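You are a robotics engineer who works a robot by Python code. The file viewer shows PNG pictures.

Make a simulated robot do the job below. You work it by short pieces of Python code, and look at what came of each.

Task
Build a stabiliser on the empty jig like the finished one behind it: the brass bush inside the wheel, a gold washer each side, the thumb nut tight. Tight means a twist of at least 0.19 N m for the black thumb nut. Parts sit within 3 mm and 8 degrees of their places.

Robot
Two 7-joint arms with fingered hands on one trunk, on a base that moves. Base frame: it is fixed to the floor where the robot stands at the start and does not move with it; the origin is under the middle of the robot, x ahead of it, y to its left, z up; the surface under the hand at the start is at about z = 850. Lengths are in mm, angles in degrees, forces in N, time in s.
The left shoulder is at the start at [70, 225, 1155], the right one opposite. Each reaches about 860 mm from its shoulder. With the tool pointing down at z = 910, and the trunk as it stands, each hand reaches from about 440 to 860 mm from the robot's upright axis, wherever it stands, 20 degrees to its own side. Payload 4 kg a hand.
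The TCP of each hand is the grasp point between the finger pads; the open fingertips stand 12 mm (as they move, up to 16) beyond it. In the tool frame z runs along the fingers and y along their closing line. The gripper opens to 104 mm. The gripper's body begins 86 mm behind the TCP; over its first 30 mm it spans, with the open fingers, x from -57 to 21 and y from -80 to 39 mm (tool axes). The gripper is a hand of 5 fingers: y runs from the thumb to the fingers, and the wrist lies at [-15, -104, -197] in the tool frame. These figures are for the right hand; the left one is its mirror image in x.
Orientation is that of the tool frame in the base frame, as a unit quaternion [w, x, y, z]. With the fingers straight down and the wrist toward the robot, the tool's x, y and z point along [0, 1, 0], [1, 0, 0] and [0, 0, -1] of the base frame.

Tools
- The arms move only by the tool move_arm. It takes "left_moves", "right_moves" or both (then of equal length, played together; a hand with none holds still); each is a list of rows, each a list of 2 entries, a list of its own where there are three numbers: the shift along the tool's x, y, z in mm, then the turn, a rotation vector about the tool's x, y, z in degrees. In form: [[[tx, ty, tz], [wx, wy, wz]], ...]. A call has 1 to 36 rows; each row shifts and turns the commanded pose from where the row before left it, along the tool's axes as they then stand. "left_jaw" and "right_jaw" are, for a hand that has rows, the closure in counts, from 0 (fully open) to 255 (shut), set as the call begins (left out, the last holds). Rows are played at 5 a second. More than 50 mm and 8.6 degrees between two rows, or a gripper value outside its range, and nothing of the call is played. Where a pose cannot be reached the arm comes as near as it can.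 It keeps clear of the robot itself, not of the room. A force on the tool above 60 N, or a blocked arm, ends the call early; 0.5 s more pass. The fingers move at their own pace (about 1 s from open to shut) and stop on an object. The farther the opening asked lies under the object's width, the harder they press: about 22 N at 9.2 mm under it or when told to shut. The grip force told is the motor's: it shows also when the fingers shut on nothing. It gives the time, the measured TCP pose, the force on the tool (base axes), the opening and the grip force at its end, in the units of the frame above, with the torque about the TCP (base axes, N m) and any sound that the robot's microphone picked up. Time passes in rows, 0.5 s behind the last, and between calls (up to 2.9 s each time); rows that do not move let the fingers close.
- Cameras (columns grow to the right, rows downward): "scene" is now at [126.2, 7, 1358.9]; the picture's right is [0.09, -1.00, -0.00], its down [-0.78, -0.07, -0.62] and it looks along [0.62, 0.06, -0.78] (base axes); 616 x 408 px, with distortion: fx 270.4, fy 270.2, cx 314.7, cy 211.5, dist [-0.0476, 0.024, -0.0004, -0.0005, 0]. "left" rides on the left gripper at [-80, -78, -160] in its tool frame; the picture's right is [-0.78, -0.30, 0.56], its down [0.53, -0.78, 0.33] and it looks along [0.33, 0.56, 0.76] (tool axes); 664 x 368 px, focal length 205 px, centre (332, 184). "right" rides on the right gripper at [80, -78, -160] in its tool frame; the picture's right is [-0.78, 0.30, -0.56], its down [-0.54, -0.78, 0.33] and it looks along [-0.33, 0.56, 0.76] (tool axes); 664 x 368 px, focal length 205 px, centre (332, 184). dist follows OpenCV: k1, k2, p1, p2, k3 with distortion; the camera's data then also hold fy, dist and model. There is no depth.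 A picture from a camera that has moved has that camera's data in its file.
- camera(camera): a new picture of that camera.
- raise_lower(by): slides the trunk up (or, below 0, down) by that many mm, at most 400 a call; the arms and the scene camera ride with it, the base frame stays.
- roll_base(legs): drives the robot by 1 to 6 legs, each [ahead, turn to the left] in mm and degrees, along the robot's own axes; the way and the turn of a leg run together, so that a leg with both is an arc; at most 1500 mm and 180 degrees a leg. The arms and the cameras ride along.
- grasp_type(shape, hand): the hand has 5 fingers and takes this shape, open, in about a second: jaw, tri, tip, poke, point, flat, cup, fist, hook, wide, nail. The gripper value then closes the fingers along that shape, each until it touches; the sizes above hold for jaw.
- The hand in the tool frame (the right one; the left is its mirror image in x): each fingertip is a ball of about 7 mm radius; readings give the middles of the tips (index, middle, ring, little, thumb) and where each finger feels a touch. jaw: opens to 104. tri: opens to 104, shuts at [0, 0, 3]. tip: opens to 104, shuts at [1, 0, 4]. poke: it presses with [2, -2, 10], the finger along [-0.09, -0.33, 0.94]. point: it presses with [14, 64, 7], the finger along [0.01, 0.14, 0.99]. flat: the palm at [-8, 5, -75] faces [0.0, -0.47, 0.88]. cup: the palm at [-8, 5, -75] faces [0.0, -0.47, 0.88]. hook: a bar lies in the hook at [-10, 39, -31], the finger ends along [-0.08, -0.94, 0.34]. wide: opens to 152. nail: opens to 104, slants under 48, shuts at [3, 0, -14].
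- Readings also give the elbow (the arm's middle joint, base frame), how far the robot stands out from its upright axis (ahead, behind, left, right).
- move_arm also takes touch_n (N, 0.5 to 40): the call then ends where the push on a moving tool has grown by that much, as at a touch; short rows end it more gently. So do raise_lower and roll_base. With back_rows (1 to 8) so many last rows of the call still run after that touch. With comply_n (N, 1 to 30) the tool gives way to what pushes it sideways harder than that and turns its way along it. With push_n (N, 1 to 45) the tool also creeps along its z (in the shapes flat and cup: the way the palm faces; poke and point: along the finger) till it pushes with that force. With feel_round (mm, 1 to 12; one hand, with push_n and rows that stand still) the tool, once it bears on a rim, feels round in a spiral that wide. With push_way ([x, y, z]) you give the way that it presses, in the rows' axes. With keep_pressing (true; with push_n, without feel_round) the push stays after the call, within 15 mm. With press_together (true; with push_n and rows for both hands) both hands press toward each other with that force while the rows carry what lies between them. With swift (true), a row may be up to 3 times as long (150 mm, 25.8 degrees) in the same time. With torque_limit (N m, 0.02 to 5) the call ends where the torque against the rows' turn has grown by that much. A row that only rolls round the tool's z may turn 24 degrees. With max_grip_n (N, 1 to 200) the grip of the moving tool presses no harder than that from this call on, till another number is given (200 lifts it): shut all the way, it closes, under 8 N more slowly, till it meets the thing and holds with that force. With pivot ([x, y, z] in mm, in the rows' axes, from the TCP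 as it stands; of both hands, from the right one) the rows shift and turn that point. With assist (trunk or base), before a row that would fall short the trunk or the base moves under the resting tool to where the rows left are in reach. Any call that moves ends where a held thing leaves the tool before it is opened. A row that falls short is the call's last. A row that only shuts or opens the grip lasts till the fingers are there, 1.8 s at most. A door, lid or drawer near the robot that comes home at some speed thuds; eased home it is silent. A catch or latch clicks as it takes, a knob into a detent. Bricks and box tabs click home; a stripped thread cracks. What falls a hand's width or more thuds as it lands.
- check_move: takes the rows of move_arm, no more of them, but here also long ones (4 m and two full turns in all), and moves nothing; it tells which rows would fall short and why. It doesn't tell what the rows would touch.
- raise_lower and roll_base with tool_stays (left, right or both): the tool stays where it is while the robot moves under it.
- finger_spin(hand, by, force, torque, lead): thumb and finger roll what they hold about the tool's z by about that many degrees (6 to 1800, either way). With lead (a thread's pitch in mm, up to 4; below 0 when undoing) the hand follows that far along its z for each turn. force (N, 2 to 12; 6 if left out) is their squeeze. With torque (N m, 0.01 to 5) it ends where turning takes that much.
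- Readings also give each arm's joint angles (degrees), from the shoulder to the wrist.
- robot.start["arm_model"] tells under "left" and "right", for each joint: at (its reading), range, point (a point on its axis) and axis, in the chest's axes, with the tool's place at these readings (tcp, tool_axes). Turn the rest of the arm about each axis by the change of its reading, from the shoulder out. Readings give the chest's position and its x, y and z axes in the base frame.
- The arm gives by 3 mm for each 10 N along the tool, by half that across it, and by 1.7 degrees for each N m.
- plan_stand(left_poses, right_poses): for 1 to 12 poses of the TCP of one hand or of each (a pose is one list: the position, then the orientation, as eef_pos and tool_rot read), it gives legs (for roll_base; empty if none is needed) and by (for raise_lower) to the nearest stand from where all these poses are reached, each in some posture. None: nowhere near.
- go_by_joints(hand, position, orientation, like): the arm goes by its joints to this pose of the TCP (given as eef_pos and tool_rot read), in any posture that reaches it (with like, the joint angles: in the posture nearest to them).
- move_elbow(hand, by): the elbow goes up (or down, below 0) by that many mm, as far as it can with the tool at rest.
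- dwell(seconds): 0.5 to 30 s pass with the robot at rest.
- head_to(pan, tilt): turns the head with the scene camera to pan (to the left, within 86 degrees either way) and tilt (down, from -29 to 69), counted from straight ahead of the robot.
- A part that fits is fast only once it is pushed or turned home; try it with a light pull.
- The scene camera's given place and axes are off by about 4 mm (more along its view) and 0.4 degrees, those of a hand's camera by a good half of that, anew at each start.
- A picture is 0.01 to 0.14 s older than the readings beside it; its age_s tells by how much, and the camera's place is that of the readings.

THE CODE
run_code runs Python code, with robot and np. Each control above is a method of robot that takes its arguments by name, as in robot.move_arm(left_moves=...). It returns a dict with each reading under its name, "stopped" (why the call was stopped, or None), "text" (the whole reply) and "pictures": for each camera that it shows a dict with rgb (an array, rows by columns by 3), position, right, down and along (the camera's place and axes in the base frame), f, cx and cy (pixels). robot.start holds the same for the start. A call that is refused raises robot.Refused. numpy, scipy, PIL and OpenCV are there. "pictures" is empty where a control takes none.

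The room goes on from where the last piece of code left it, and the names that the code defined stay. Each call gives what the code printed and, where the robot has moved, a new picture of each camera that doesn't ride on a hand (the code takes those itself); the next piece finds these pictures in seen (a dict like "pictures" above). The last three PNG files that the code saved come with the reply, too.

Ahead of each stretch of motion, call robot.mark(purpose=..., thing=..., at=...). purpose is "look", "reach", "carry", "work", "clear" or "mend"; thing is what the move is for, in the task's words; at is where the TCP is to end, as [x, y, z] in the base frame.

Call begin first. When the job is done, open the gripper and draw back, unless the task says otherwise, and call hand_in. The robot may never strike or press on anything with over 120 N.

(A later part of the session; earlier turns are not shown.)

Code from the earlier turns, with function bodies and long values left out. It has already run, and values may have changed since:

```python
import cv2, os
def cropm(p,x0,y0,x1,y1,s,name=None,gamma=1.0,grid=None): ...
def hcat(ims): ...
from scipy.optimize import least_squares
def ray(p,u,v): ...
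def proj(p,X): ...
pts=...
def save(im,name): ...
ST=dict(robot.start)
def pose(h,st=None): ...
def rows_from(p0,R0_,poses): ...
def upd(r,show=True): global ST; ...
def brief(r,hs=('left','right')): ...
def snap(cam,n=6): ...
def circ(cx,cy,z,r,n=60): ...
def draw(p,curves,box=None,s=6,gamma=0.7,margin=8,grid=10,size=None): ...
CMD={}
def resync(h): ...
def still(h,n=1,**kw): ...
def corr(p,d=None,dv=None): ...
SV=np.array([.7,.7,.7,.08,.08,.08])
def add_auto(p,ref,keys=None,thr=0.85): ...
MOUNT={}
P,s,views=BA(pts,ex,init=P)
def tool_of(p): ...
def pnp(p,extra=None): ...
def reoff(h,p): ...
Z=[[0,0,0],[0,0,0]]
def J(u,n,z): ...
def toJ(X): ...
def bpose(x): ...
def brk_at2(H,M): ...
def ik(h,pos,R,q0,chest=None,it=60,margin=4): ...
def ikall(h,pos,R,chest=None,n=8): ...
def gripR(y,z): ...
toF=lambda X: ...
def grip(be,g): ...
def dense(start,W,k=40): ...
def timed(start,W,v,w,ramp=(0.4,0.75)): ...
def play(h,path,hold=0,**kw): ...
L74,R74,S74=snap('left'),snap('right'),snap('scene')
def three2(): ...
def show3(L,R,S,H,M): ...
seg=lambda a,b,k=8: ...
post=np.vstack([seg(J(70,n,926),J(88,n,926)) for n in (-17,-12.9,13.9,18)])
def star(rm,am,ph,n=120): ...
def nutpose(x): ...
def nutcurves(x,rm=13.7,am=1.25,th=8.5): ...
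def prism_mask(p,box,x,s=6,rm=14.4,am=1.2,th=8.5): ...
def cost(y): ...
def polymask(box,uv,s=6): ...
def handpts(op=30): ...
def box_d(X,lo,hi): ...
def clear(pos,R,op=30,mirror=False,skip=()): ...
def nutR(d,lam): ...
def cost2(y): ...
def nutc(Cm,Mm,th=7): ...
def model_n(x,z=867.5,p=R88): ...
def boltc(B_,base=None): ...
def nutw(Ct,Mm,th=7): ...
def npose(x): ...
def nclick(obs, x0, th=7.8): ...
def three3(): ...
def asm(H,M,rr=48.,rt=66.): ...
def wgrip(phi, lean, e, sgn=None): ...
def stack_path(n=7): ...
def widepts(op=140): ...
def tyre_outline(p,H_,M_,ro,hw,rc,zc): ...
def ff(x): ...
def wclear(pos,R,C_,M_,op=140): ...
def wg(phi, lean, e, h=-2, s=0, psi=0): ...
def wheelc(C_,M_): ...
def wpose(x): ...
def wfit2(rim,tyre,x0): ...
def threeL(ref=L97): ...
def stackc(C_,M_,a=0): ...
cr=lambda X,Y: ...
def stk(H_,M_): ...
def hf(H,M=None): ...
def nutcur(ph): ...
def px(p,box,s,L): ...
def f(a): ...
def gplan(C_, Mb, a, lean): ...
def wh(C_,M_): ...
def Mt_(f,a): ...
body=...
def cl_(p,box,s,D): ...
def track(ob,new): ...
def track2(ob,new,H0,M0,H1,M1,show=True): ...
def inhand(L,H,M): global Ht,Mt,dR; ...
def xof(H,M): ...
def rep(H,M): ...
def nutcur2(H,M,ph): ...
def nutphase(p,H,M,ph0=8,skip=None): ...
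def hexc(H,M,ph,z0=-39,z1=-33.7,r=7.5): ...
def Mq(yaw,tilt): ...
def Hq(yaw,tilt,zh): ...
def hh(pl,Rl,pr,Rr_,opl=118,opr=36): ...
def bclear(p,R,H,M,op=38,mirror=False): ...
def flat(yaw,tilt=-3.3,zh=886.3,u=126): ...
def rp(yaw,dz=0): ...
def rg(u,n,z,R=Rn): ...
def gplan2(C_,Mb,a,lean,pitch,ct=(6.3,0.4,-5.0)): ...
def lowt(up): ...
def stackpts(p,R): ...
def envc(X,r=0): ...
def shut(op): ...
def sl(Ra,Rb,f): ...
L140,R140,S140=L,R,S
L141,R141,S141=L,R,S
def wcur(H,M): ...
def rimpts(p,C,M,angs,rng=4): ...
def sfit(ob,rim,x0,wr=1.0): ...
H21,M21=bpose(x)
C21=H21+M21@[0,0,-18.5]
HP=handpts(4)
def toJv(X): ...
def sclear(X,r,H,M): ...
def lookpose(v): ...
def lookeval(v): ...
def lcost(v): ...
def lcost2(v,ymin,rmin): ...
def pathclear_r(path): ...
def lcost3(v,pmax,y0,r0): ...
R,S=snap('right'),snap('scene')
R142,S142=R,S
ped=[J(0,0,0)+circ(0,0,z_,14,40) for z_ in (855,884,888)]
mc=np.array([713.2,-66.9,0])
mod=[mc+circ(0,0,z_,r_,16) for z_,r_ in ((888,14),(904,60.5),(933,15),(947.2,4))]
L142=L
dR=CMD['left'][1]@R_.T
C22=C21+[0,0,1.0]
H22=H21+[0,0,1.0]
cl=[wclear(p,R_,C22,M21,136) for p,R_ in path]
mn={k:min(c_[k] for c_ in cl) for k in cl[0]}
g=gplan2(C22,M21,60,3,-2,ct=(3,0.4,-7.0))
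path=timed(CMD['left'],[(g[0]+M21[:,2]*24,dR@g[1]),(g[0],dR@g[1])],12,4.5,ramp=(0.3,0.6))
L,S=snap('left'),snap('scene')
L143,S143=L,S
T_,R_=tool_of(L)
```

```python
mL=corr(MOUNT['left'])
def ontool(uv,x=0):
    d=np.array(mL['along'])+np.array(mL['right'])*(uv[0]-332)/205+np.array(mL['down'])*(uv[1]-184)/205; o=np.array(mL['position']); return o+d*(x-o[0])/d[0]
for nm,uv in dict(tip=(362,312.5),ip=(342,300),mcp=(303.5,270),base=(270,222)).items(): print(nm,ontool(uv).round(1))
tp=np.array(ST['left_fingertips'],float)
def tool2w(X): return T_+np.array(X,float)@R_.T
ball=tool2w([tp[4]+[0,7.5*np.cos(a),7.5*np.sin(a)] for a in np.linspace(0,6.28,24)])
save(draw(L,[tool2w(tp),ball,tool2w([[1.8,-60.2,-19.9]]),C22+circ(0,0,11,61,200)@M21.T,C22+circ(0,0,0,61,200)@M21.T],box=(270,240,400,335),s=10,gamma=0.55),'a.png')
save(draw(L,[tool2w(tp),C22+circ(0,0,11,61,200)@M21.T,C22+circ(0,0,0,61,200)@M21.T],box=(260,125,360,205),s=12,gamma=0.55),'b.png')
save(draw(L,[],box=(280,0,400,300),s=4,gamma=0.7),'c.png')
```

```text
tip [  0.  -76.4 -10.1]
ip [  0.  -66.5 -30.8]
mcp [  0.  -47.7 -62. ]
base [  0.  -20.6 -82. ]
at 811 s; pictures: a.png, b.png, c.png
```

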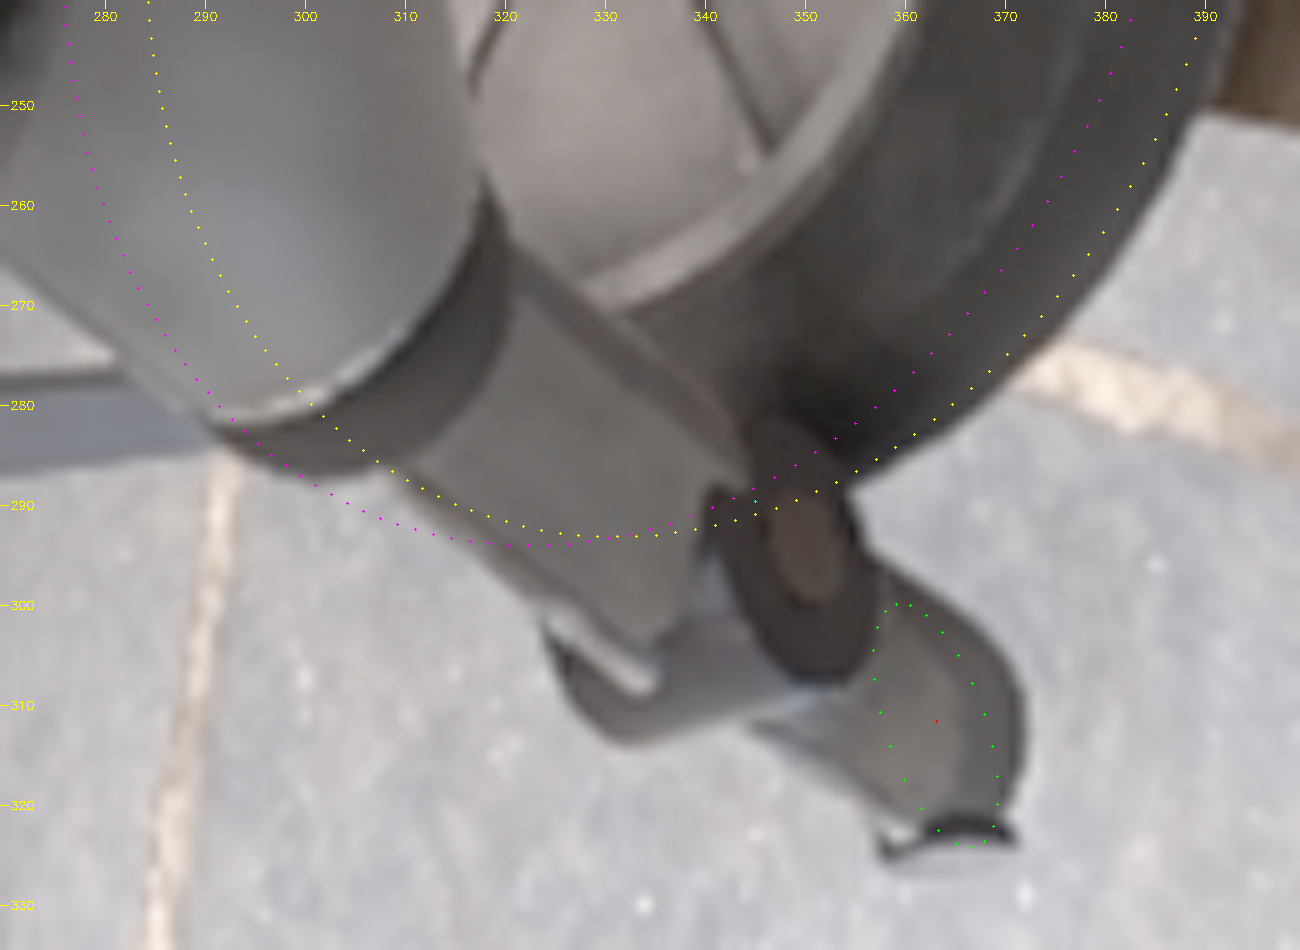

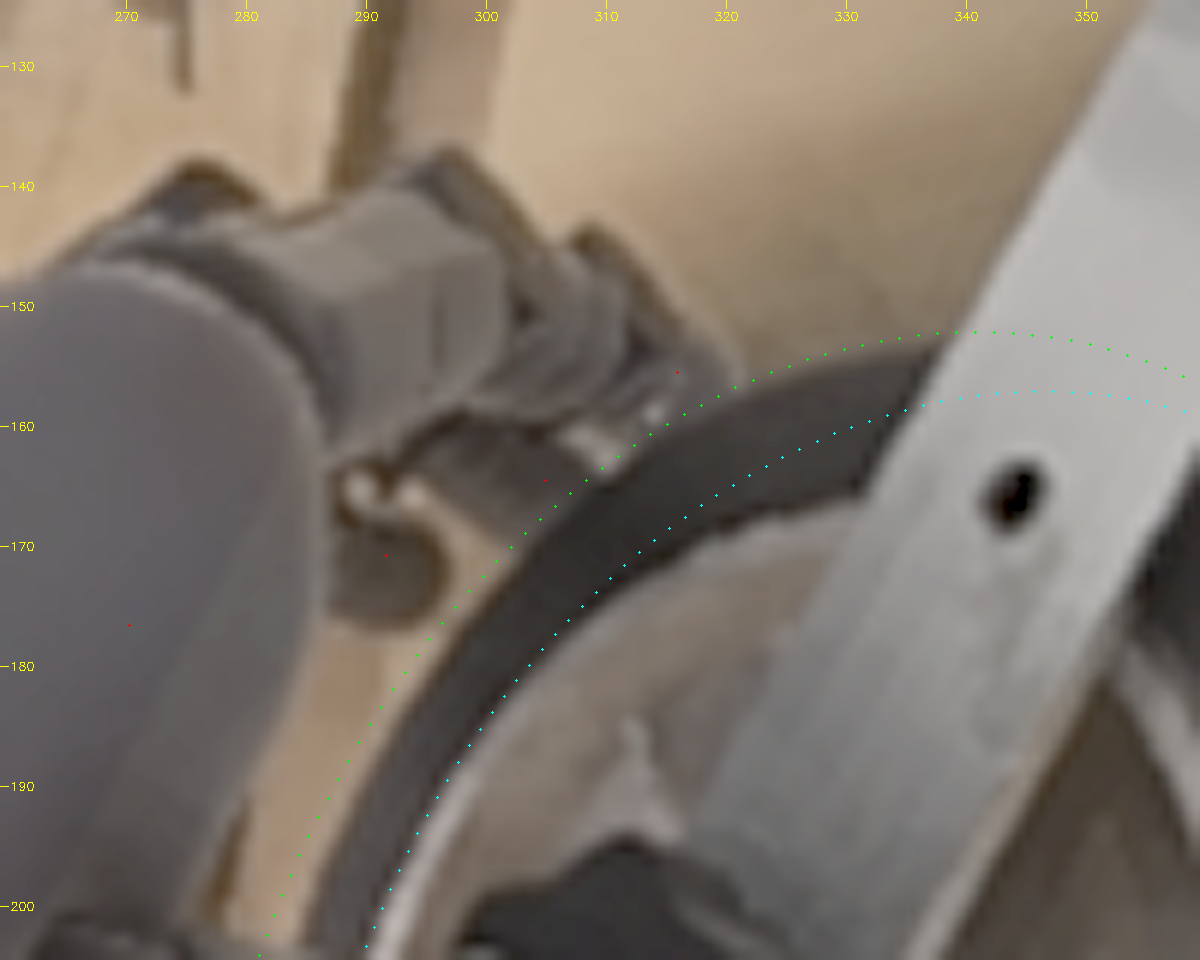

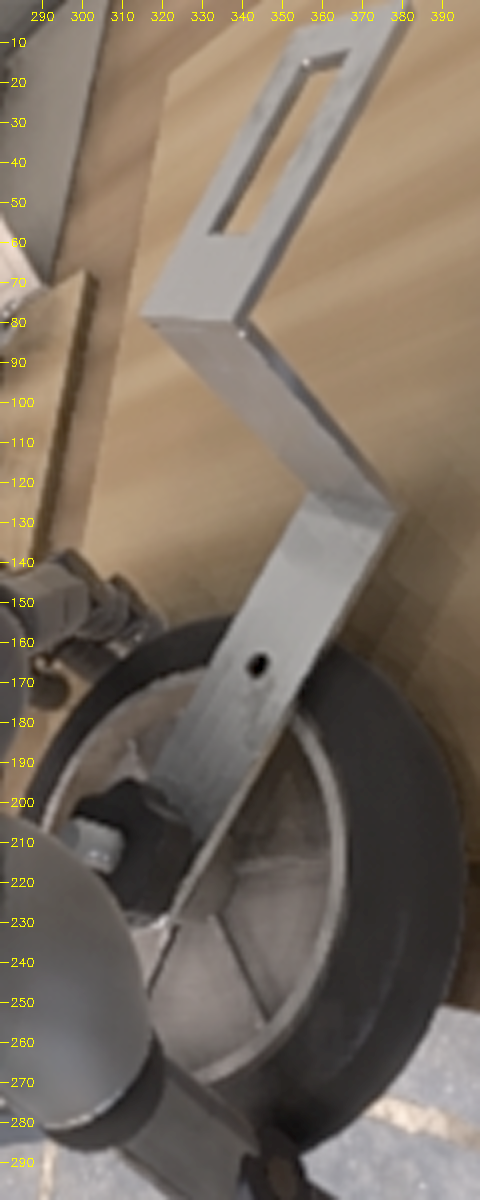

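```python
save(cropm(R140,150,0,250,70,12,None,0.6,10),'a.png')
ob=cl_(L,(280,0),4,{'tp':(141,316),'tm':(236,322),'h2':(258,665),'s1p':(208,233),'s1m':(251,235),'s2p':(304,59),'s2m':(351,48),'lin_m':(392,507),'lin_p':(311,490)})
rim=rimpts(L,C22,M21,list(range(30,100,15))+list(range(240,335,15)))
x=sfit(ob,rim,xof(H22,M21)); H23,M23=bpose(x); rep(H23,M23); C23=H23+M23@[0,0,-18.5]
def inh(L,H,M):
    T_,R_=tool_of(L); c=R_.T@(H+M@[0,0,-18.5]-T_); ax=R_.T@M[:,2]; u=R_.T@M[:,0]
    print('in hand: C',c.round(1),'lean',round(np.degrees(np.arcsin(ax[0])),1),'pitch',round(np.degrees(np.arcsin(ax[1])),1),'a',round(np.degrees(np.arctan2(-u[0],u[1])),1))
inh(L,H23,M23)
save(draw(L,wcur(H23,M23),box=(280,0,400,300),s=4,gamma=0.7),'c.png')
```

```text
[445.86, 227.78, 888.72, -0.79, 3.47, 63.61] [-0.1 -0.6 -0.7 -0.2 -0.1  0.4  0.1  0.8 -0.4 -0.   0.2  0.1  0.2  0.1  0.9  0.4 -0.4 -1.   0.9 -1.2  0.2 -0.1 -0.1  0.4 -0.1 -0.2 -0.2 -0.2 -0.1]
H [-140.5   -89.19  888.72] rot [-0.79  3.47 63.61] head [-142.13  -90.81  849.79] bar [-105.62  -18.63  881.32]
in hand: C [ 3.7  0.6 -6.4] lean 3.7 pitch 0.3 a 59.6
at 811 s; pictures: a.png, c.png
```

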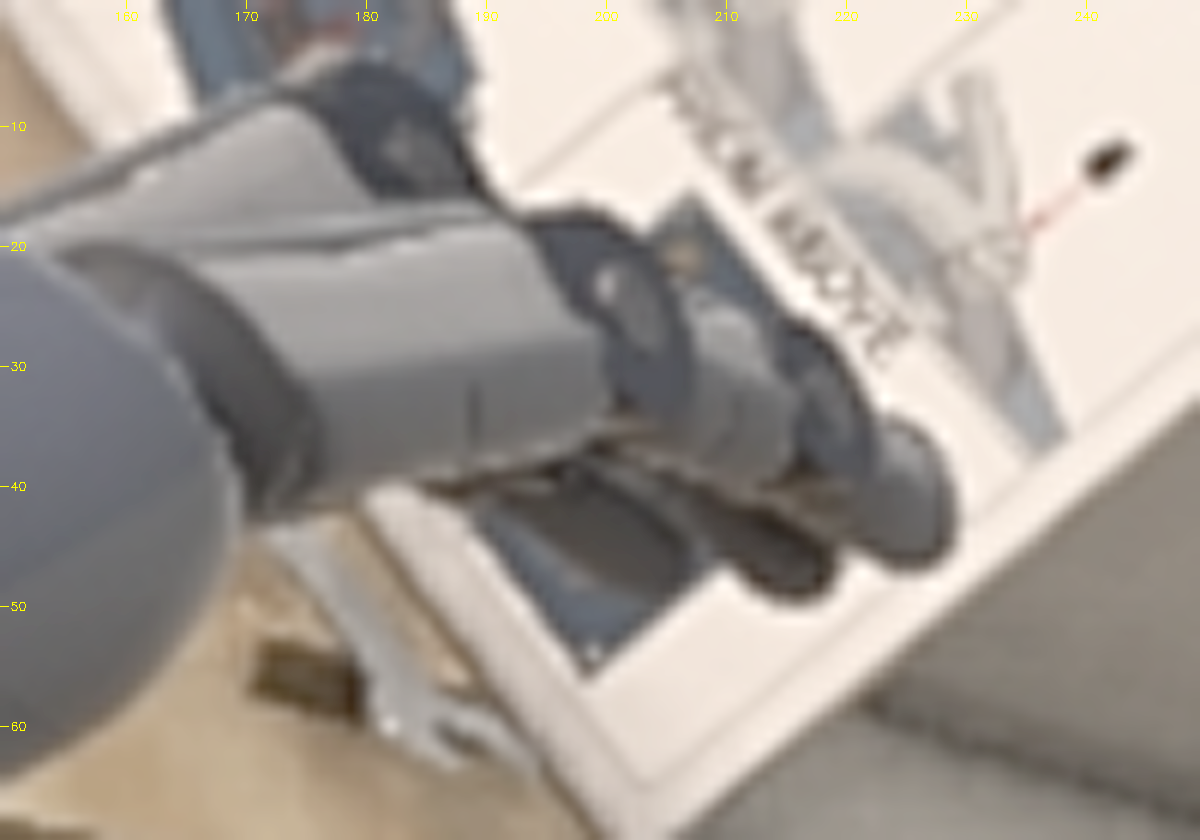

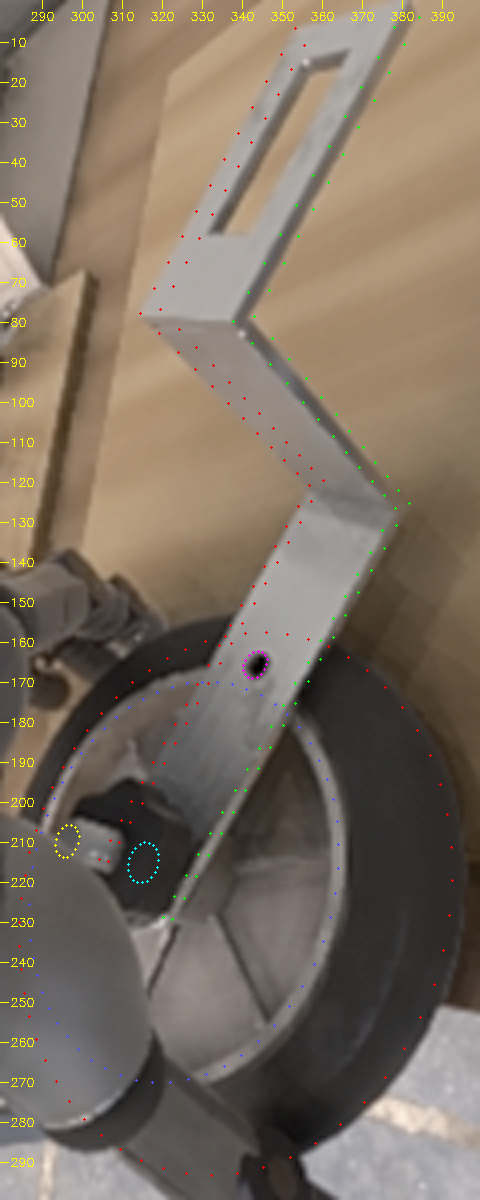

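```python
reoff('left',L); T_,R_=tool_of(L); dR=CMD['left'][1]@R_.T
p0,R0=CMD['left']; pg=p0-np.array([0,0,2.4])
Ht=R_.T@(H23-pg); Mt=R_.T@M23
Ws=[(H23+[1,0,17],sl(M23,Mq(63,1),0.4)),(J(-112,-58,932),Mq(56,1)),(J(-45,-20,953),Mq(40,0)),(Hq(28,-1,914),Mq(28,-1))]
carry=timed((pg,R0),[hf(*w) for w in Ws],13,3.5,ramp=(0.15,0.3,0.5,0.75))
def chk(path,op=128):
    mn={}
    for p,R_ in path:
        Rm=dR.T@R_; H_=p+Rm@Ht; M_=Rm@Mt
        a=envc(H_+(body[:336]-[0,0,18.5])@M_.T); b=envc(H_+np.array([(u,n,-3) for u in np.linspace(0,91,10) for n in (-12,12)])@M_.T); A=widepts(op); c_=envc(p+A[:,:3]@R_.T,A[:,3])
        for k in a:
            for pre_,d in (('w',a),('b',b),('h',c_)): mn[pre_+k]=min(mn.get(pre_+k,1e9),d[k])
        pr,Rr_=pose('right'); mn['hh']=min(mn.get('hh',1e9),hh(p,R_,pr,Rr_,op,5)); mn['s-r']=min(mn.get('s-r',1e9),round(float(sclear(pr+HP[:,:3]@Rr_.T,HP[:,3],H_,M_)),1))
    return {k:v for k,v in mn.items() if v<45}
print(len(carry),chk(carry[4:]))
full=[(pg,R0)]+carry
print(robot.check_move(left_moves=rows_from(p0,R0,full))['text'][:100])
print([np.round(toJ(p),0).tolist() for p,_ in carry])
```

```text
tool [445.57 225.76 863.42] reading [443.9 226.2 862.9] rot err [ 0.25  0.18 -0.86]
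20 {'wpost': 12.3, 'bpost': 25.7, 'wped': 26.4, 'wplate': 44.7, 'wbench': 26.1, 'hbench': 31.6, 'wlboard': 19.1, 'hlboard': 24.6, 's-r': 36.8}
every row is in reach
left fingertips at the last pose, as now bent (base frame): [[557.0, 37.0, 931
[[-138.0, -89.0, 863.0], [-138.0, -89.0, 867.0], [-138.0, -88.0, 873.0], [-136.0, -85.0, 880.0], [-128.0, -77.0, 887.0], [-121.0, -70.0, 894.0], [-113.0, -62.0, 901.0], [-104.0, -55.0, 906.0], [-94.0, -49.0, 909.0], [-83.0, -43.0, 913.0], [-72.0, -37.0, 916.0], [-61.0, -31.0, 919.0], [-51.0, -25.0, 923.0], [-40.0, -19.0, 925.0], [-28.0, -14.0, 925.0], [-17.0, -9.0, 925.0], [-8.0, -6.0, 925.0], [-2.0, -3.0, 925.0], [1.0, -2.0, 925.0], [3.0, -1.0, 925.0]]
at 811 s; pictures: scene
```

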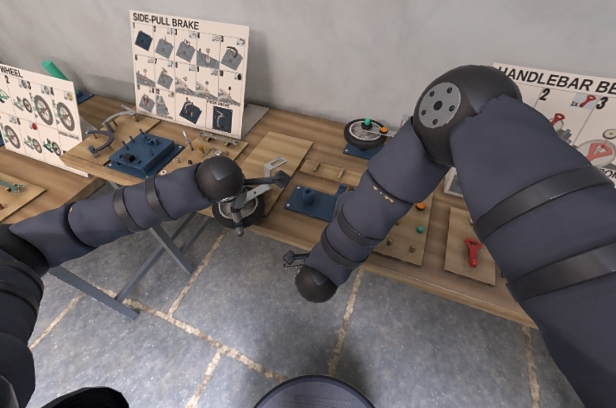

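```python
def play0(h,path,hold=0,**kw):
    rs=rows_from(*CMD[h],path)+[Z]*hold
    r=upd(robot.move_arm(**{h+'_moves':rs},**kw))
    if r['stopped'] or 'push_n' in kw or 'comply_n' in kw: resync(h)
    else: CMD[h]=path[-1]
    print('stopped:',r['stopped']); brief(r,[h]); return r
robot.mark(purpose="reach",thing="tyre of the wheel stack",at=[float(x) for x in pg])
r=play0('left',[(pg,R0)])
assert not r['stopped']
r=still('left',4,left_jaw=255,max_grip_n=30)
if not r['stopped'] and 112<ST['left_grip_width']<136 and ST['left_grip_force']>15:
    robot.mark(purpose="mend",thing="wheel stack back over the jig",at=[float(x) for x in carry[-1][0]])
    r=play0('left',carry)
L,R,S=snap('left',2),snap('right',3),snap('scene',2); L144,R144,S144=L,R,S
T_,R_=tool_of(L); Hs=T_+R_@Ht; Ms=R_@Mt
save(cropm(L,270,0,420,330,4,None,0.7,10),'a.png'); save(cropm(R,170,0,400,200,6,None,0.6,10),'b.png')
```

```text
stopped: None
t: 811.8 | left joints allow a turn about the tool's z of: [240.0, -90.0]
left pos [443.9 228.1 859.8] rot [ 6.84  1.47 17.34] F [-1.4, 0.1, 1.5] T [-0.05, 0.09, 0.02] w 135.9 gf 0.1 wide
   tips [[-6.4, 74.2, -7.5], [11.2, 75.2, -5.9], [27.6, 75.5, -10.5], [43.6, 70.9, -28.6], [-0.1, -76.0, -8.2]] q [54.9, 47.9, -67.2, 118.0, 30.4, -95.7, 75.0]
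    left_touch: [-, -, -, -, [2.1, -60.4, -19.7]]
stopped: None
t: 813.3 | left joints allow a turn about the tool's z of: [240.0, -90.0]
left pos [447.1 227.7 864.2] rot [ 7.    0.16 17.25] F [2.2, 0.0, 6.9] T [0.22, -0.45, -0.08] w 129.1 gf 0.1 wide
   tips [[-6.7, 73.2, -5.5], [11.7, 67.7, 1.0], [28.9, 59.5, -0.6], [43.0, 58.0, -20.3], [0.2, -76.8, -8.8]] q [55.1, 47.9, -67.3, 118.5, 29.3, -95.6, 75.2]
    left_mean force: [1.25, 0.23, 4.82]
    left_touch: [-, [9.3, 72.5, 7.6], -, -, [2.0, -60.8, -20.0]]
at 813 s; pictures: scene, a.png, b.png
```

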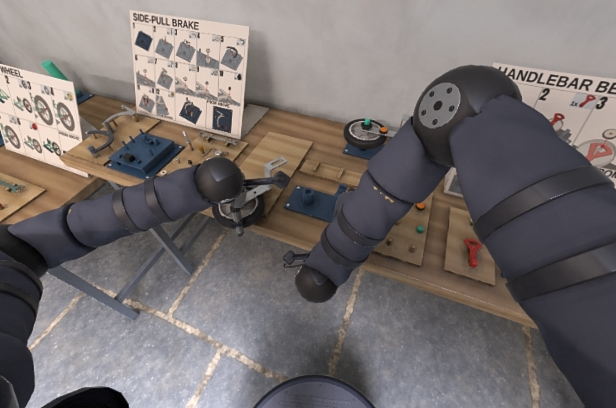

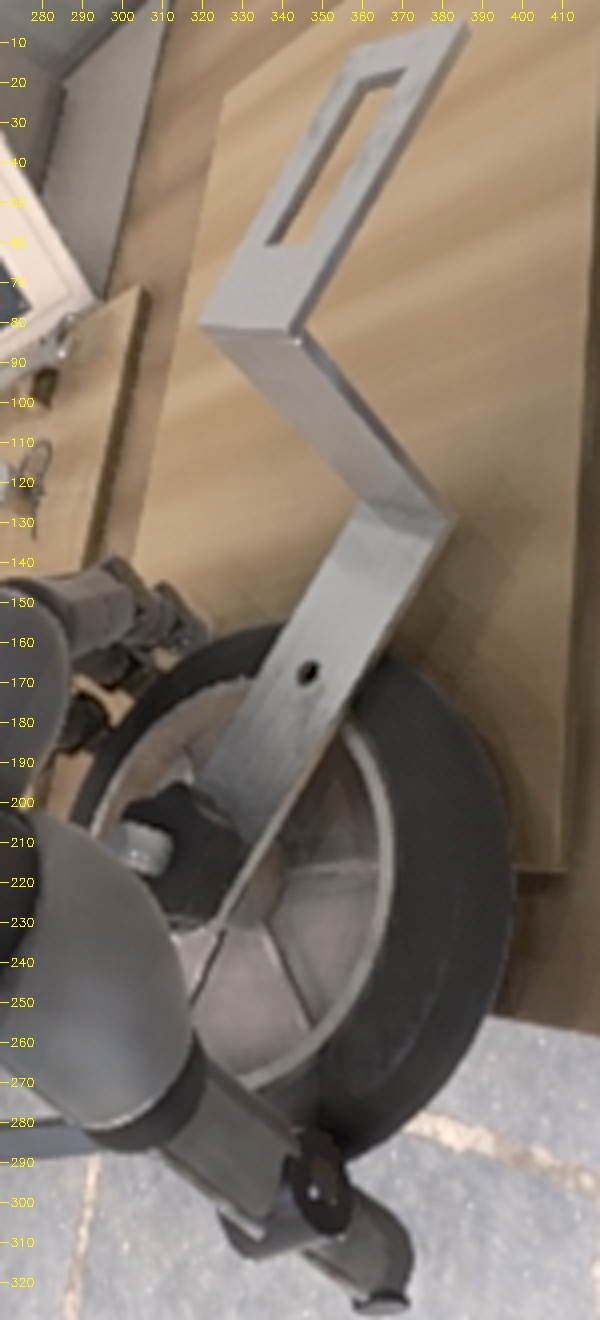

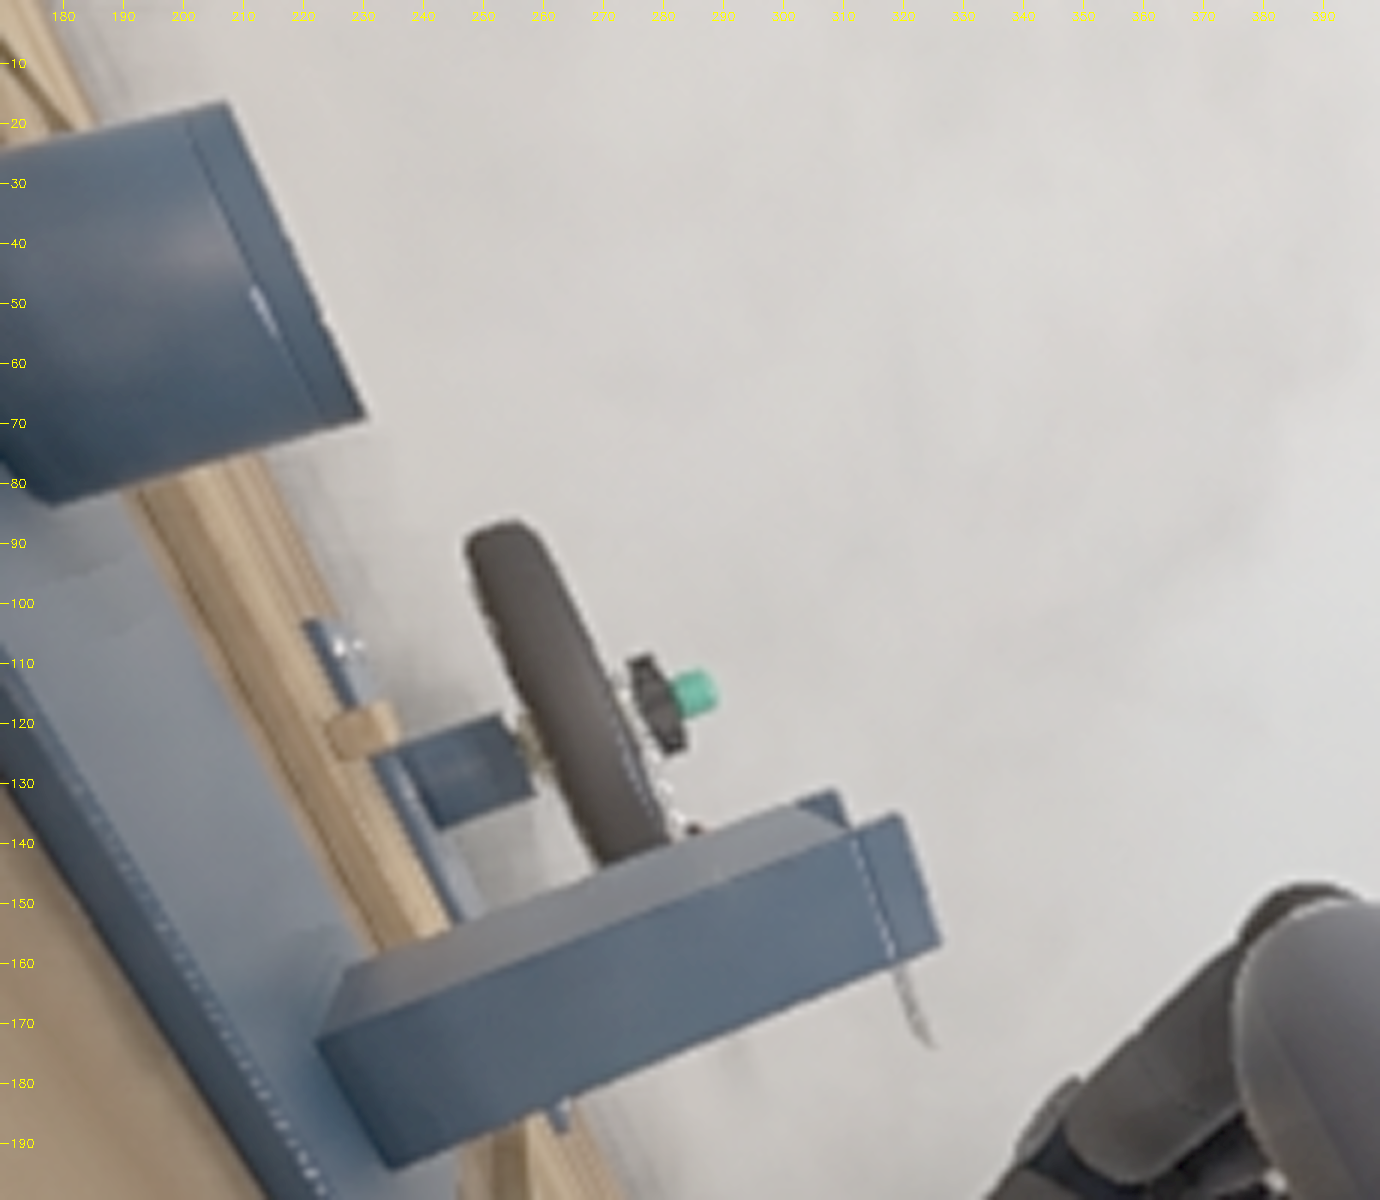

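```python
p_,R_=CMD['left']
r=play0('left',[(p_+[0,0,1.0],R_),(p_+[0,0,2.0],R_)],hold=3,left_jaw=255,max_grip_n=30)
L=snap('left',2); L145=L
save(cropm(L,270,0,420,330,4,None,0.7,10),'a.png')
```

```text
stopped: None
t: 814.8 | left joints allow a turn about the tool's z of: [240.0, -90.0]
left pos [444.4 227.  866.3] rot [ 6.84  0.81 17.5 ] F [-3.0, 0.7, 7.1] T [0.06, -0.29, -0.03] w 116.1 gf 21.6 wide
   tips [[-6.3, 67.7, -3.1], [11.3, 65.2, 2.1], [27.0, 59.1, -0.1], [43.5, 56.6, -19.3], [-0.9, -66.2, -1.3]] q [55.3, 47.8, -67.0, 118.5, 30.2, -96.3, 75.1]
    left_mean force: [-2.04, 0.48, 6.63]
    left_touch: [[-6.9, 61.9, -17.3], [9.6, 62.9, 4.8], [25.8, 54.8, -4.2], -, [-1.3, -58.4, -17.8]]
at 815 s; pictures: scene, a.png
```

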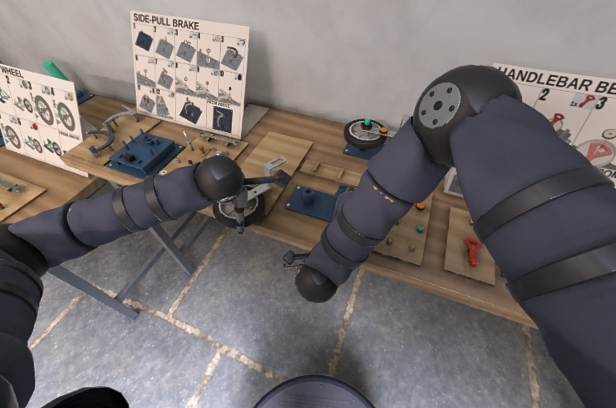

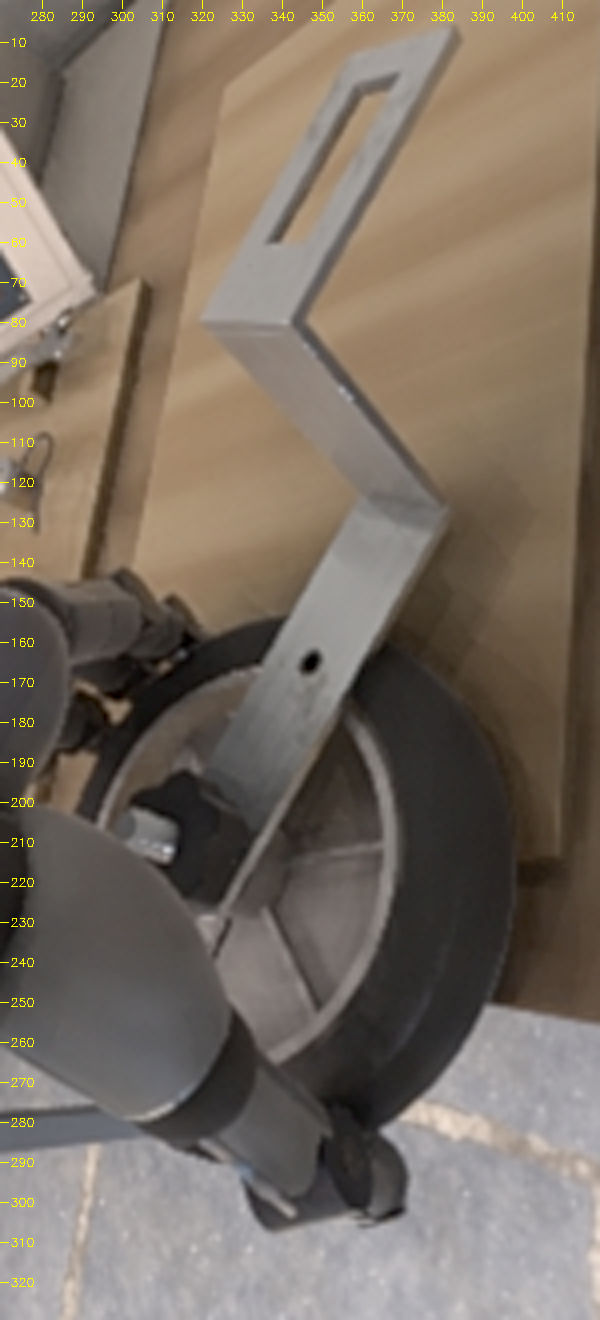

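```python
add_auto(L,L143,keys=['jig s1','jig s2'],thr=0.75)
try: pnp(L)
except Exception: print('no pnp')
ob=cl_(L,(270,0),4,{'tp':(201,319),'tm':(292,322),'h2':(311,661),'s1p':(267,242),'s1m':(306,243),'s2p':(359,82),'s2m':(403,71),'lin_m':(442,507),'lin_p':(361,496),'em':(452,26)})
T_,R_=tool_of(L); Hs=H23+[2,0,0]
for it in range(2):
    rim=rimpts(L,Hs+M23@[0,0,-18.5],M23,list(range(30,100,15))+list(range(225,335,15)))
    x=sfit(ob,rim,xof(Hs,M23)); H24,M24=bpose(x); Hs=H24
rep(H24,M24); inh(L,H24,M24); ob145=ob
print('tool',T_,'cmd',CMD['left'][0])
save(draw(L,wcur(H24,M24),box=(270,0,420,330),s=4,gamma=0.7),'c.png')
```

```text
jig s1 1.0 [-1.  -0.2  0. ]; jig s2 0.99 [-1.  -0.4  0. ]; 
pnp n 2 [0.7, 0.28, 0.29, 0.01, -0.02, -0.01] rms px 0.11
[447.32, 227.53, 888.76, -2.32, 3.85, 65.0] [ 0.  -0.1 -0.4 -0.3 -0.1  0.5 -0.1  0.9 -0.  -0.1 -0.3  0.3 -0.2  0.2  0.7  0.5 -0.1 -1.4  1.5 -0.4  1.7  0.6 -1.1 -0.3 -0.2  0.3  0.3  0.  -0.1 -0.3 -0.4
 -0.3]
[447.31, 227.52, 888.75, -2.31, 3.85, 65.01] [ 0.  -0.  -0.4 -0.3 -0.1  0.5 -0.1  0.9 -0.  -0.1 -0.3  0.3 -0.2  0.2  0.7  0.5 -0.1 -1.4  1.5 -0.4  1.7  0.5 -1.3 -0.3 -0.2  0.3  0.2  0.  -0.  -0.3 -0.5
 -0.3]
H [-140.65  -87.73  888.75] rot [-2.31  3.85 65.01] head [-141.95  -90.32  849.86] bar [-107.51  -16.51  879.91]
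in hand: C [ 1.9  1.6 -3.1] lean 3.2 pitch 2.4 a 58.5
tool [445.28 226.51 867.01] cmd [445.57 225.76 863.02]
at 815 s; pictures: c.png
```

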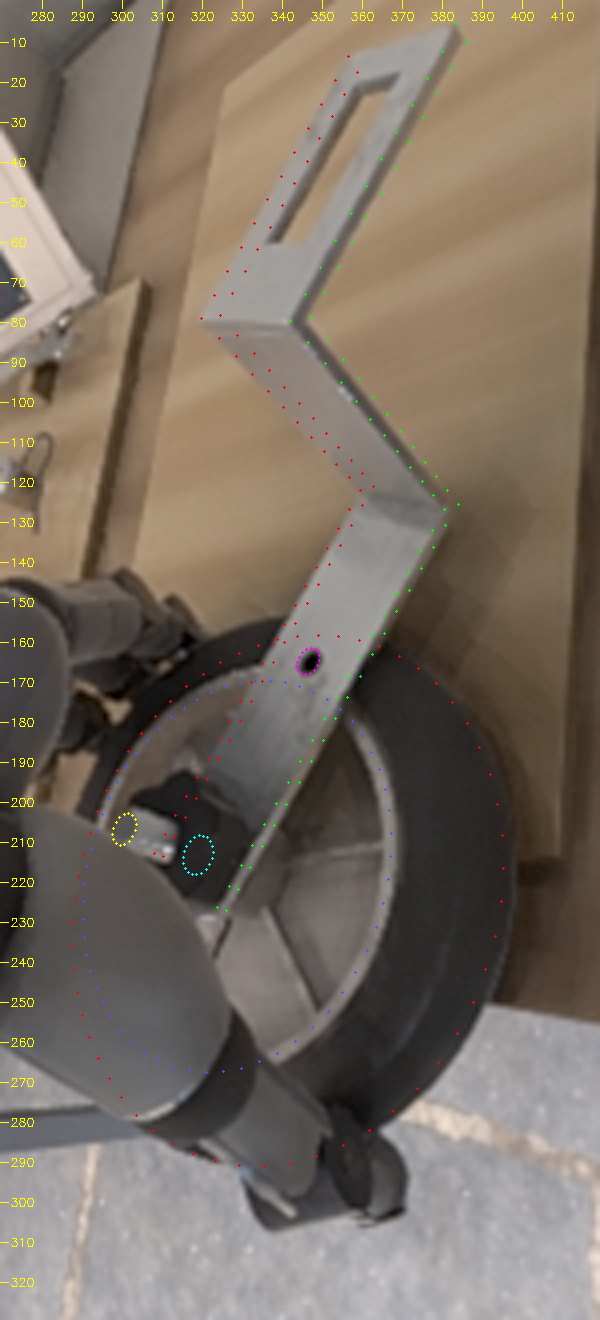

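```python
Ht=R_.T@(H24-T_); Mt=R_.T@M24
Ws=[(H24+[1,0,15],sl(M24,Mq(64,1),0.4)),(J(-112,-58,932),Mq(56,1)),(J(-45,-20,953),Mq(40,0)),(Hq(28,-1,914),Mq(28,-1))]
carry=timed(CMD['left'],[hf(*w) for w in Ws],13,3.5,ramp=(0.15,0.3,0.5,0.75))
c_=chk(carry[4:]); print(c_); assert min(c_.values())>10
robot.mark(purpose="mend",thing="wheel stack back over the jig",at=[float(x) for x in carry[-1][0]])
r=play0('left',carry)
L,R,S=snap('left',2),snap('right',3),snap('scene',2); L146,R146,S146=L,R,S
T_,R_=tool_of(L); Hs=T_+R_@Ht; Ms=R_@Mt
save(cropm(L,270,0,420,330,4,None,0.7,10),'a.png'); save(cropm(R,170,0,400,200,6,None,0.6,10),'b.png')
save(cv2.resize(L['rgb'],None,fx=2,fy=2,interpolation=cv2.INTER_CUBIC),'c.png')
```

```text
{'wpost': 12.3, 'bpost': 25.7, 'wped': 26.4, 'wplate': 43.7, 'wbench': 23.8, 'hbench': 37.1, 'wlboard': 16.8, 'hlboard': 30.1, 's-r': 38.4}
stopped: None
t: 819.1 | left joints allow a turn about the tool's z of: [200.0, -130.0]
left pos [489.7  67.8 929.8] rot [  1.79  -3.09 -19.05] F [-0.4, -0.1, -3.4] T [0.09, 0.03, -0.05] w 116.5 gf 22.0 wide
   tips [[-6.5, 66.3, -2.9], [11.0, 64.4, 3.1], [27.0, 59.5, 1.0], [43.5, 56.6, -19.3], [-0.7, -65.3, -2.5]] q [65.6, 32.7, -67.0, 109.7, 41.6, -80.8, 49.1]
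    left_touch: [[-5.5, 62.3, -14.3], [11.6, 60.5, 2.3], [24.6, 55.7, -2.4], -, [-1.1, -58.9, -17.3]]
at 819 s; pictures: scene, a.png, b.png, c.png
```

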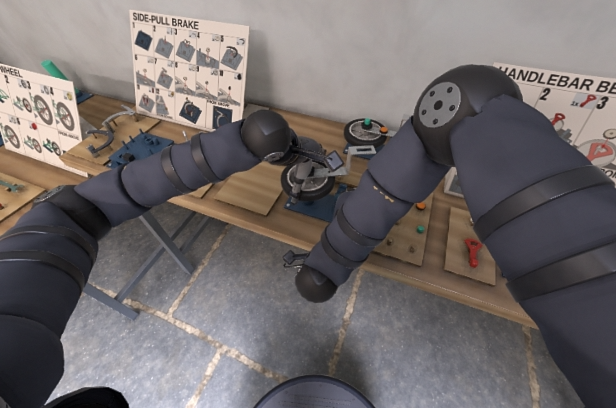

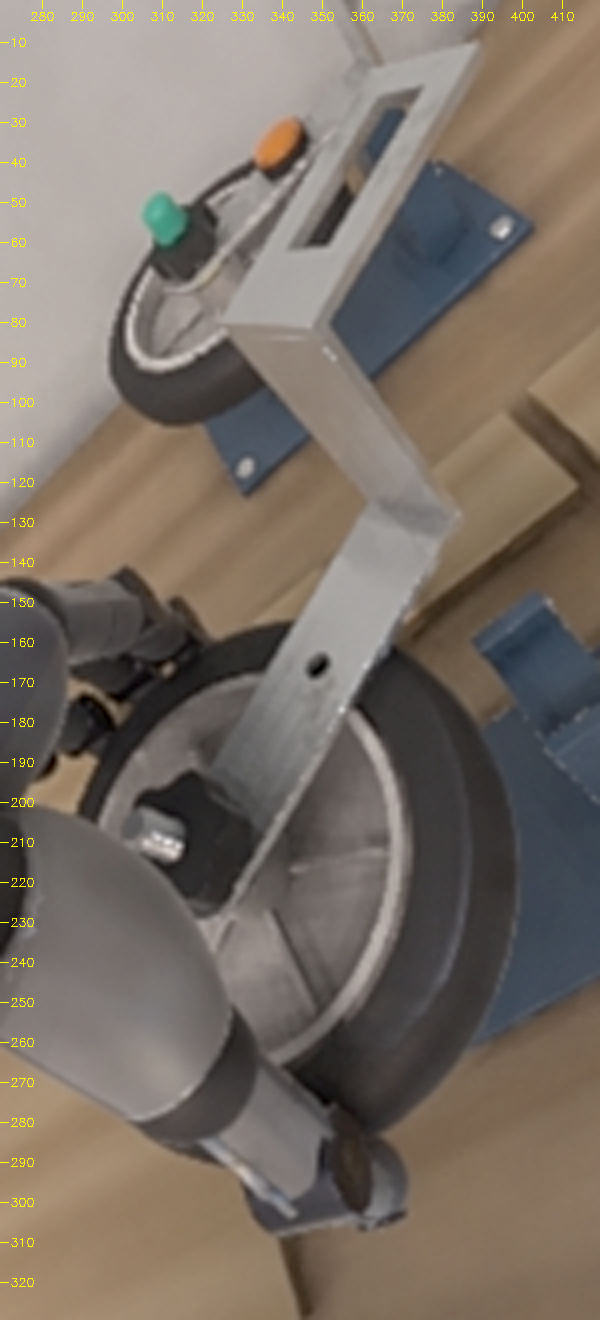

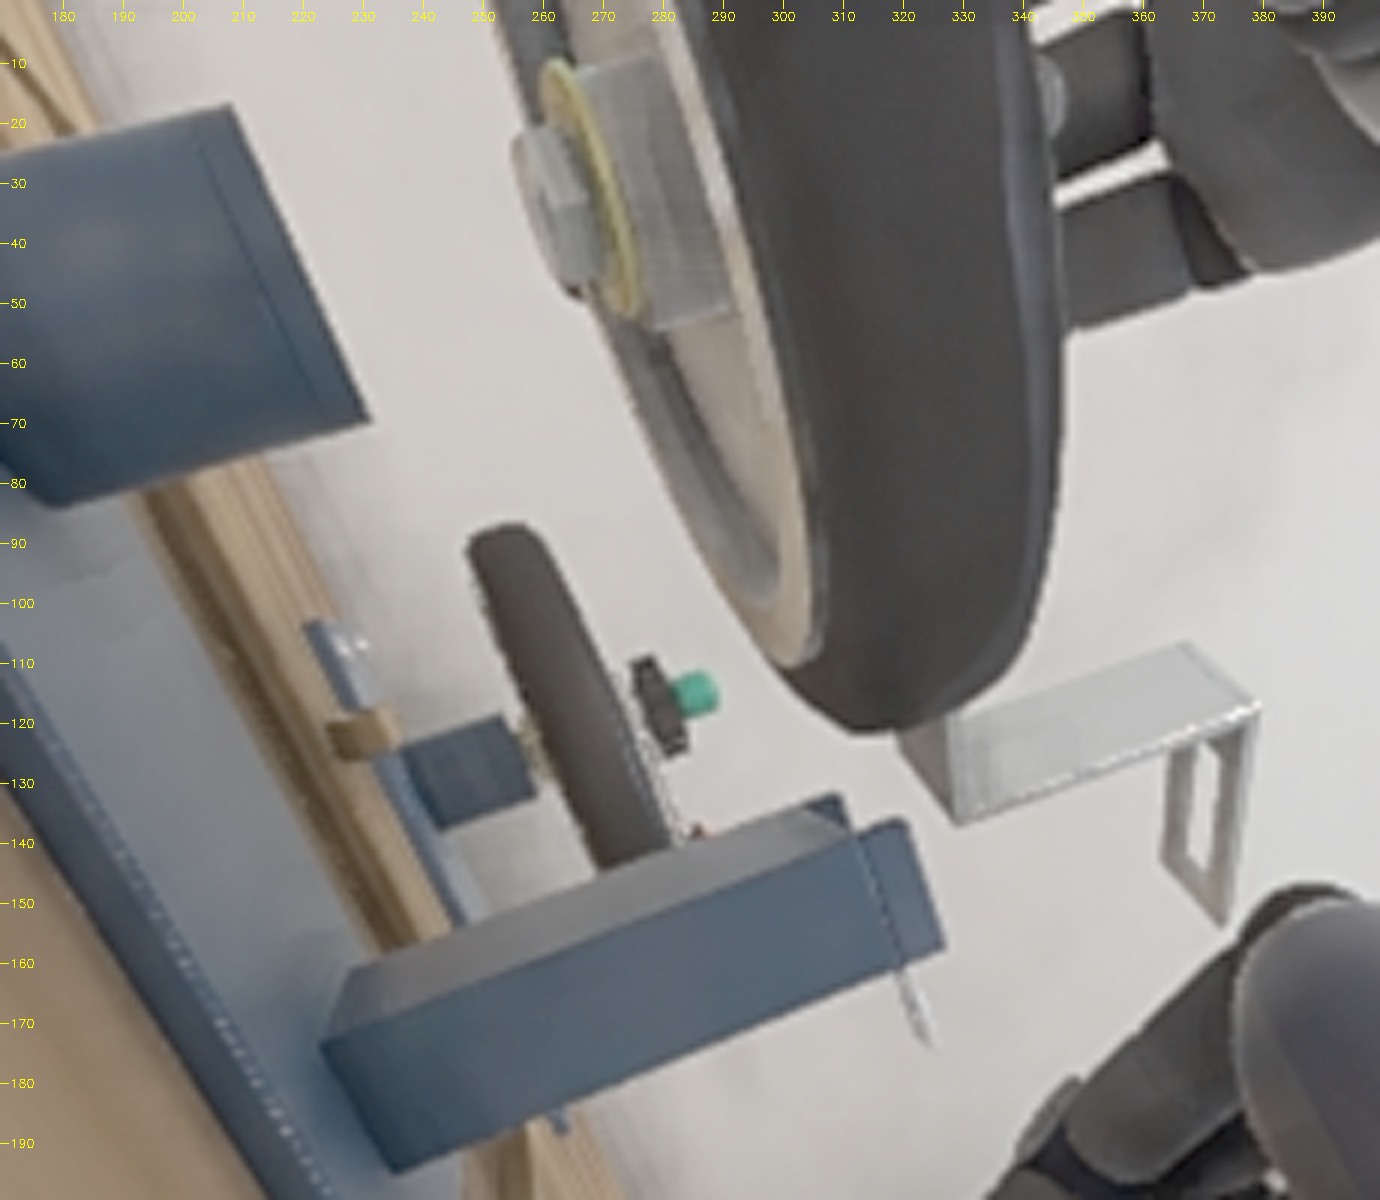

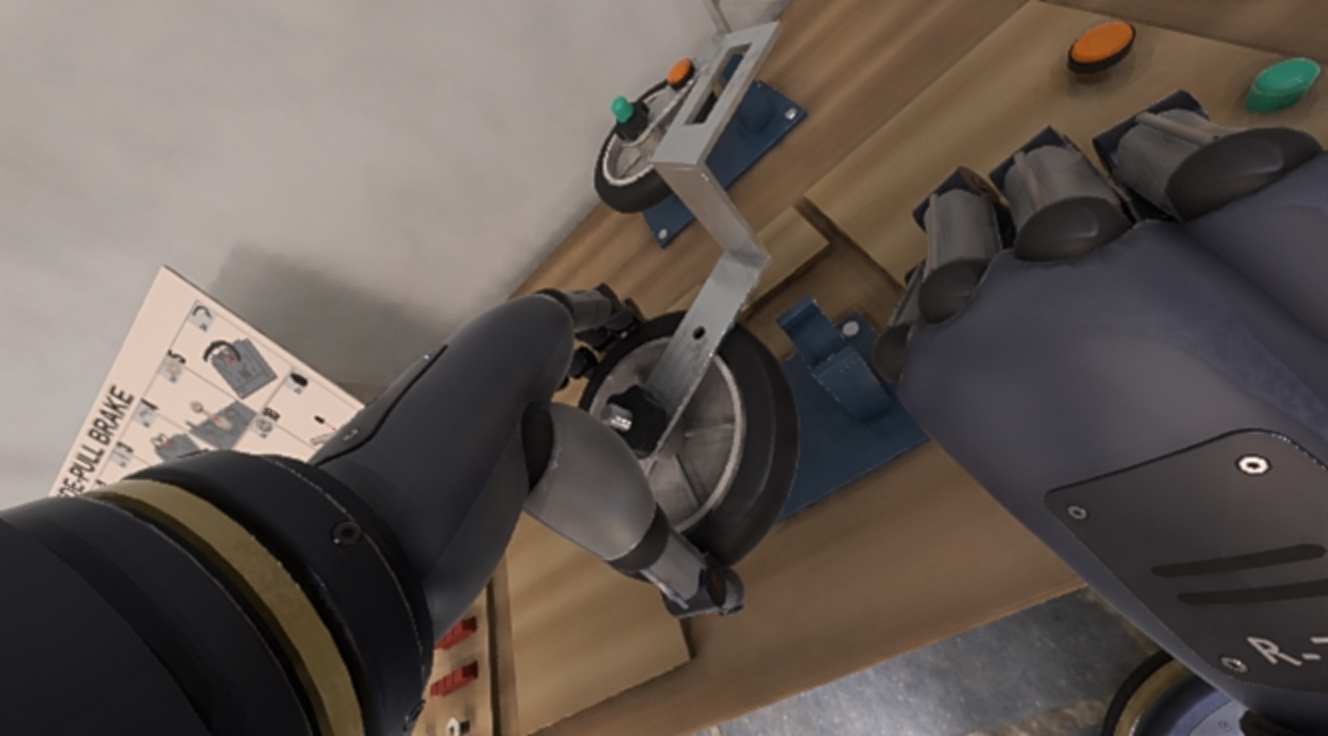

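```python
def backp(p,uv,X0):
    o,d=ray(corr(p),*uv); return o+d*((np.array(X0)-o)@d)/(d@d)
LOW={'pedL':((206.8,16.6),J(-14,-3,888)),'pedR':((230.3,69.8),J(14,3,888)),'postb':((235,195),J(88,-17,855)),'postt':((326,157.5),J(88,-17,926)),'mcap':((286,115),np.array([713.2,-66.9,943])),'s4':((240.4,214.5),np.array(P['jig s4']))}
LOWX={k:backp(R142,uv,X0) for k,(uv,X0) in LOW.items()}
def lowpnp(p):
    X=[];UV=[]
    for k,(uv,_) in LOW.items():
        a=cv2.resize(cv2.getRectSubPix(R142['rgb'],(9,9),uv),None,fx=8,fy=8,interpolation=cv2.INTER_CUBIC); b=cv2.resize(cv2.getRectSubPix(p['rgb'],(19,19),uv),None,fx=8,fy=8,interpolation=cv2.INTER_CUBIC)
        m=cv2.matchTemplate(b,a,cv2.TM_CCOEFF_NORMED); _,mx,_,loc=cv2.minMaxLoc(m); d=(np.array(loc)-40)/8
        if mx>0.93: X.append(LOWX[k]); UV.append(np.array(uv)+d); print(k,d,end=' ')
    X=np.array(X);UV=np.array(UV)
    s=least_squares(lambda d:np.concatenate([((proj(corr(p,dv=d),X)-UV)/0.2).ravel(),d/SV]),np.zeros(6),loss='soft_l1'); p['dv']=s.x; print('low pnp',s.x.round(2),np.sqrt(np.mean((proj(corr(p),X)-UV)**2)).round(2))
lowpnp(R)
add_auto(S,S74,keys=['jig s2','jig s4','jig s3','m cap','refl'],thr=0.85)
try: pnp(S)
except Exception: print('no S')
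q=corr(L); ims=[]
for k in ('jig s3','m s2','m s4','m cap','m refl','refl'):
    uv=proj(q,P[k])[0]; x0,y0=int(uv[0])-10,max(0,int(uv[1])-10); print(k,uv,(x0,y0))
    im=draw(L,[P[k][None]],box=(x0,y0,x0+21,y0+21),s=10,grid=None); cv2.putText(im,k,(2,14),0,0.5,(255,255,0),1); ims.append(im)
save(hcat(ims),'a.png')
save(cropm(R,245,5,295,60,20,None,0.8,5),'b.png')
save(cropm(R,305,95,390,165,12,None,0.9,5),'c.png')
```

```text
pedL [1.12 0.25] pedR [1.   0.12] postb [0.88 0.  ] postt [0.88 0.  ] mcap [0.62 0.  ] low pnp [-0.6  -0.03  0.42  0.04 -0.03 -0.02] 0.05
jig s2 0.95 [-0.4  0.   0. ]; 
pnp n 1 [0.06, -0.01, 0.05, -0.0, -0.01, -0.0] rms px 0.03
jig s3 [424.66 163.9 ] (414, 153)
m s2 [330.79 116.44] (320, 106)
m s4 [394.76  56.29] (384, 46)
m cap [308.01  51.44] (298, 41)
m refl [338.37  34.32] (328, 24)
refl [550.48  20.24] (540, 10)
at 819 s; pictures: a.png, b.png, c.png
```

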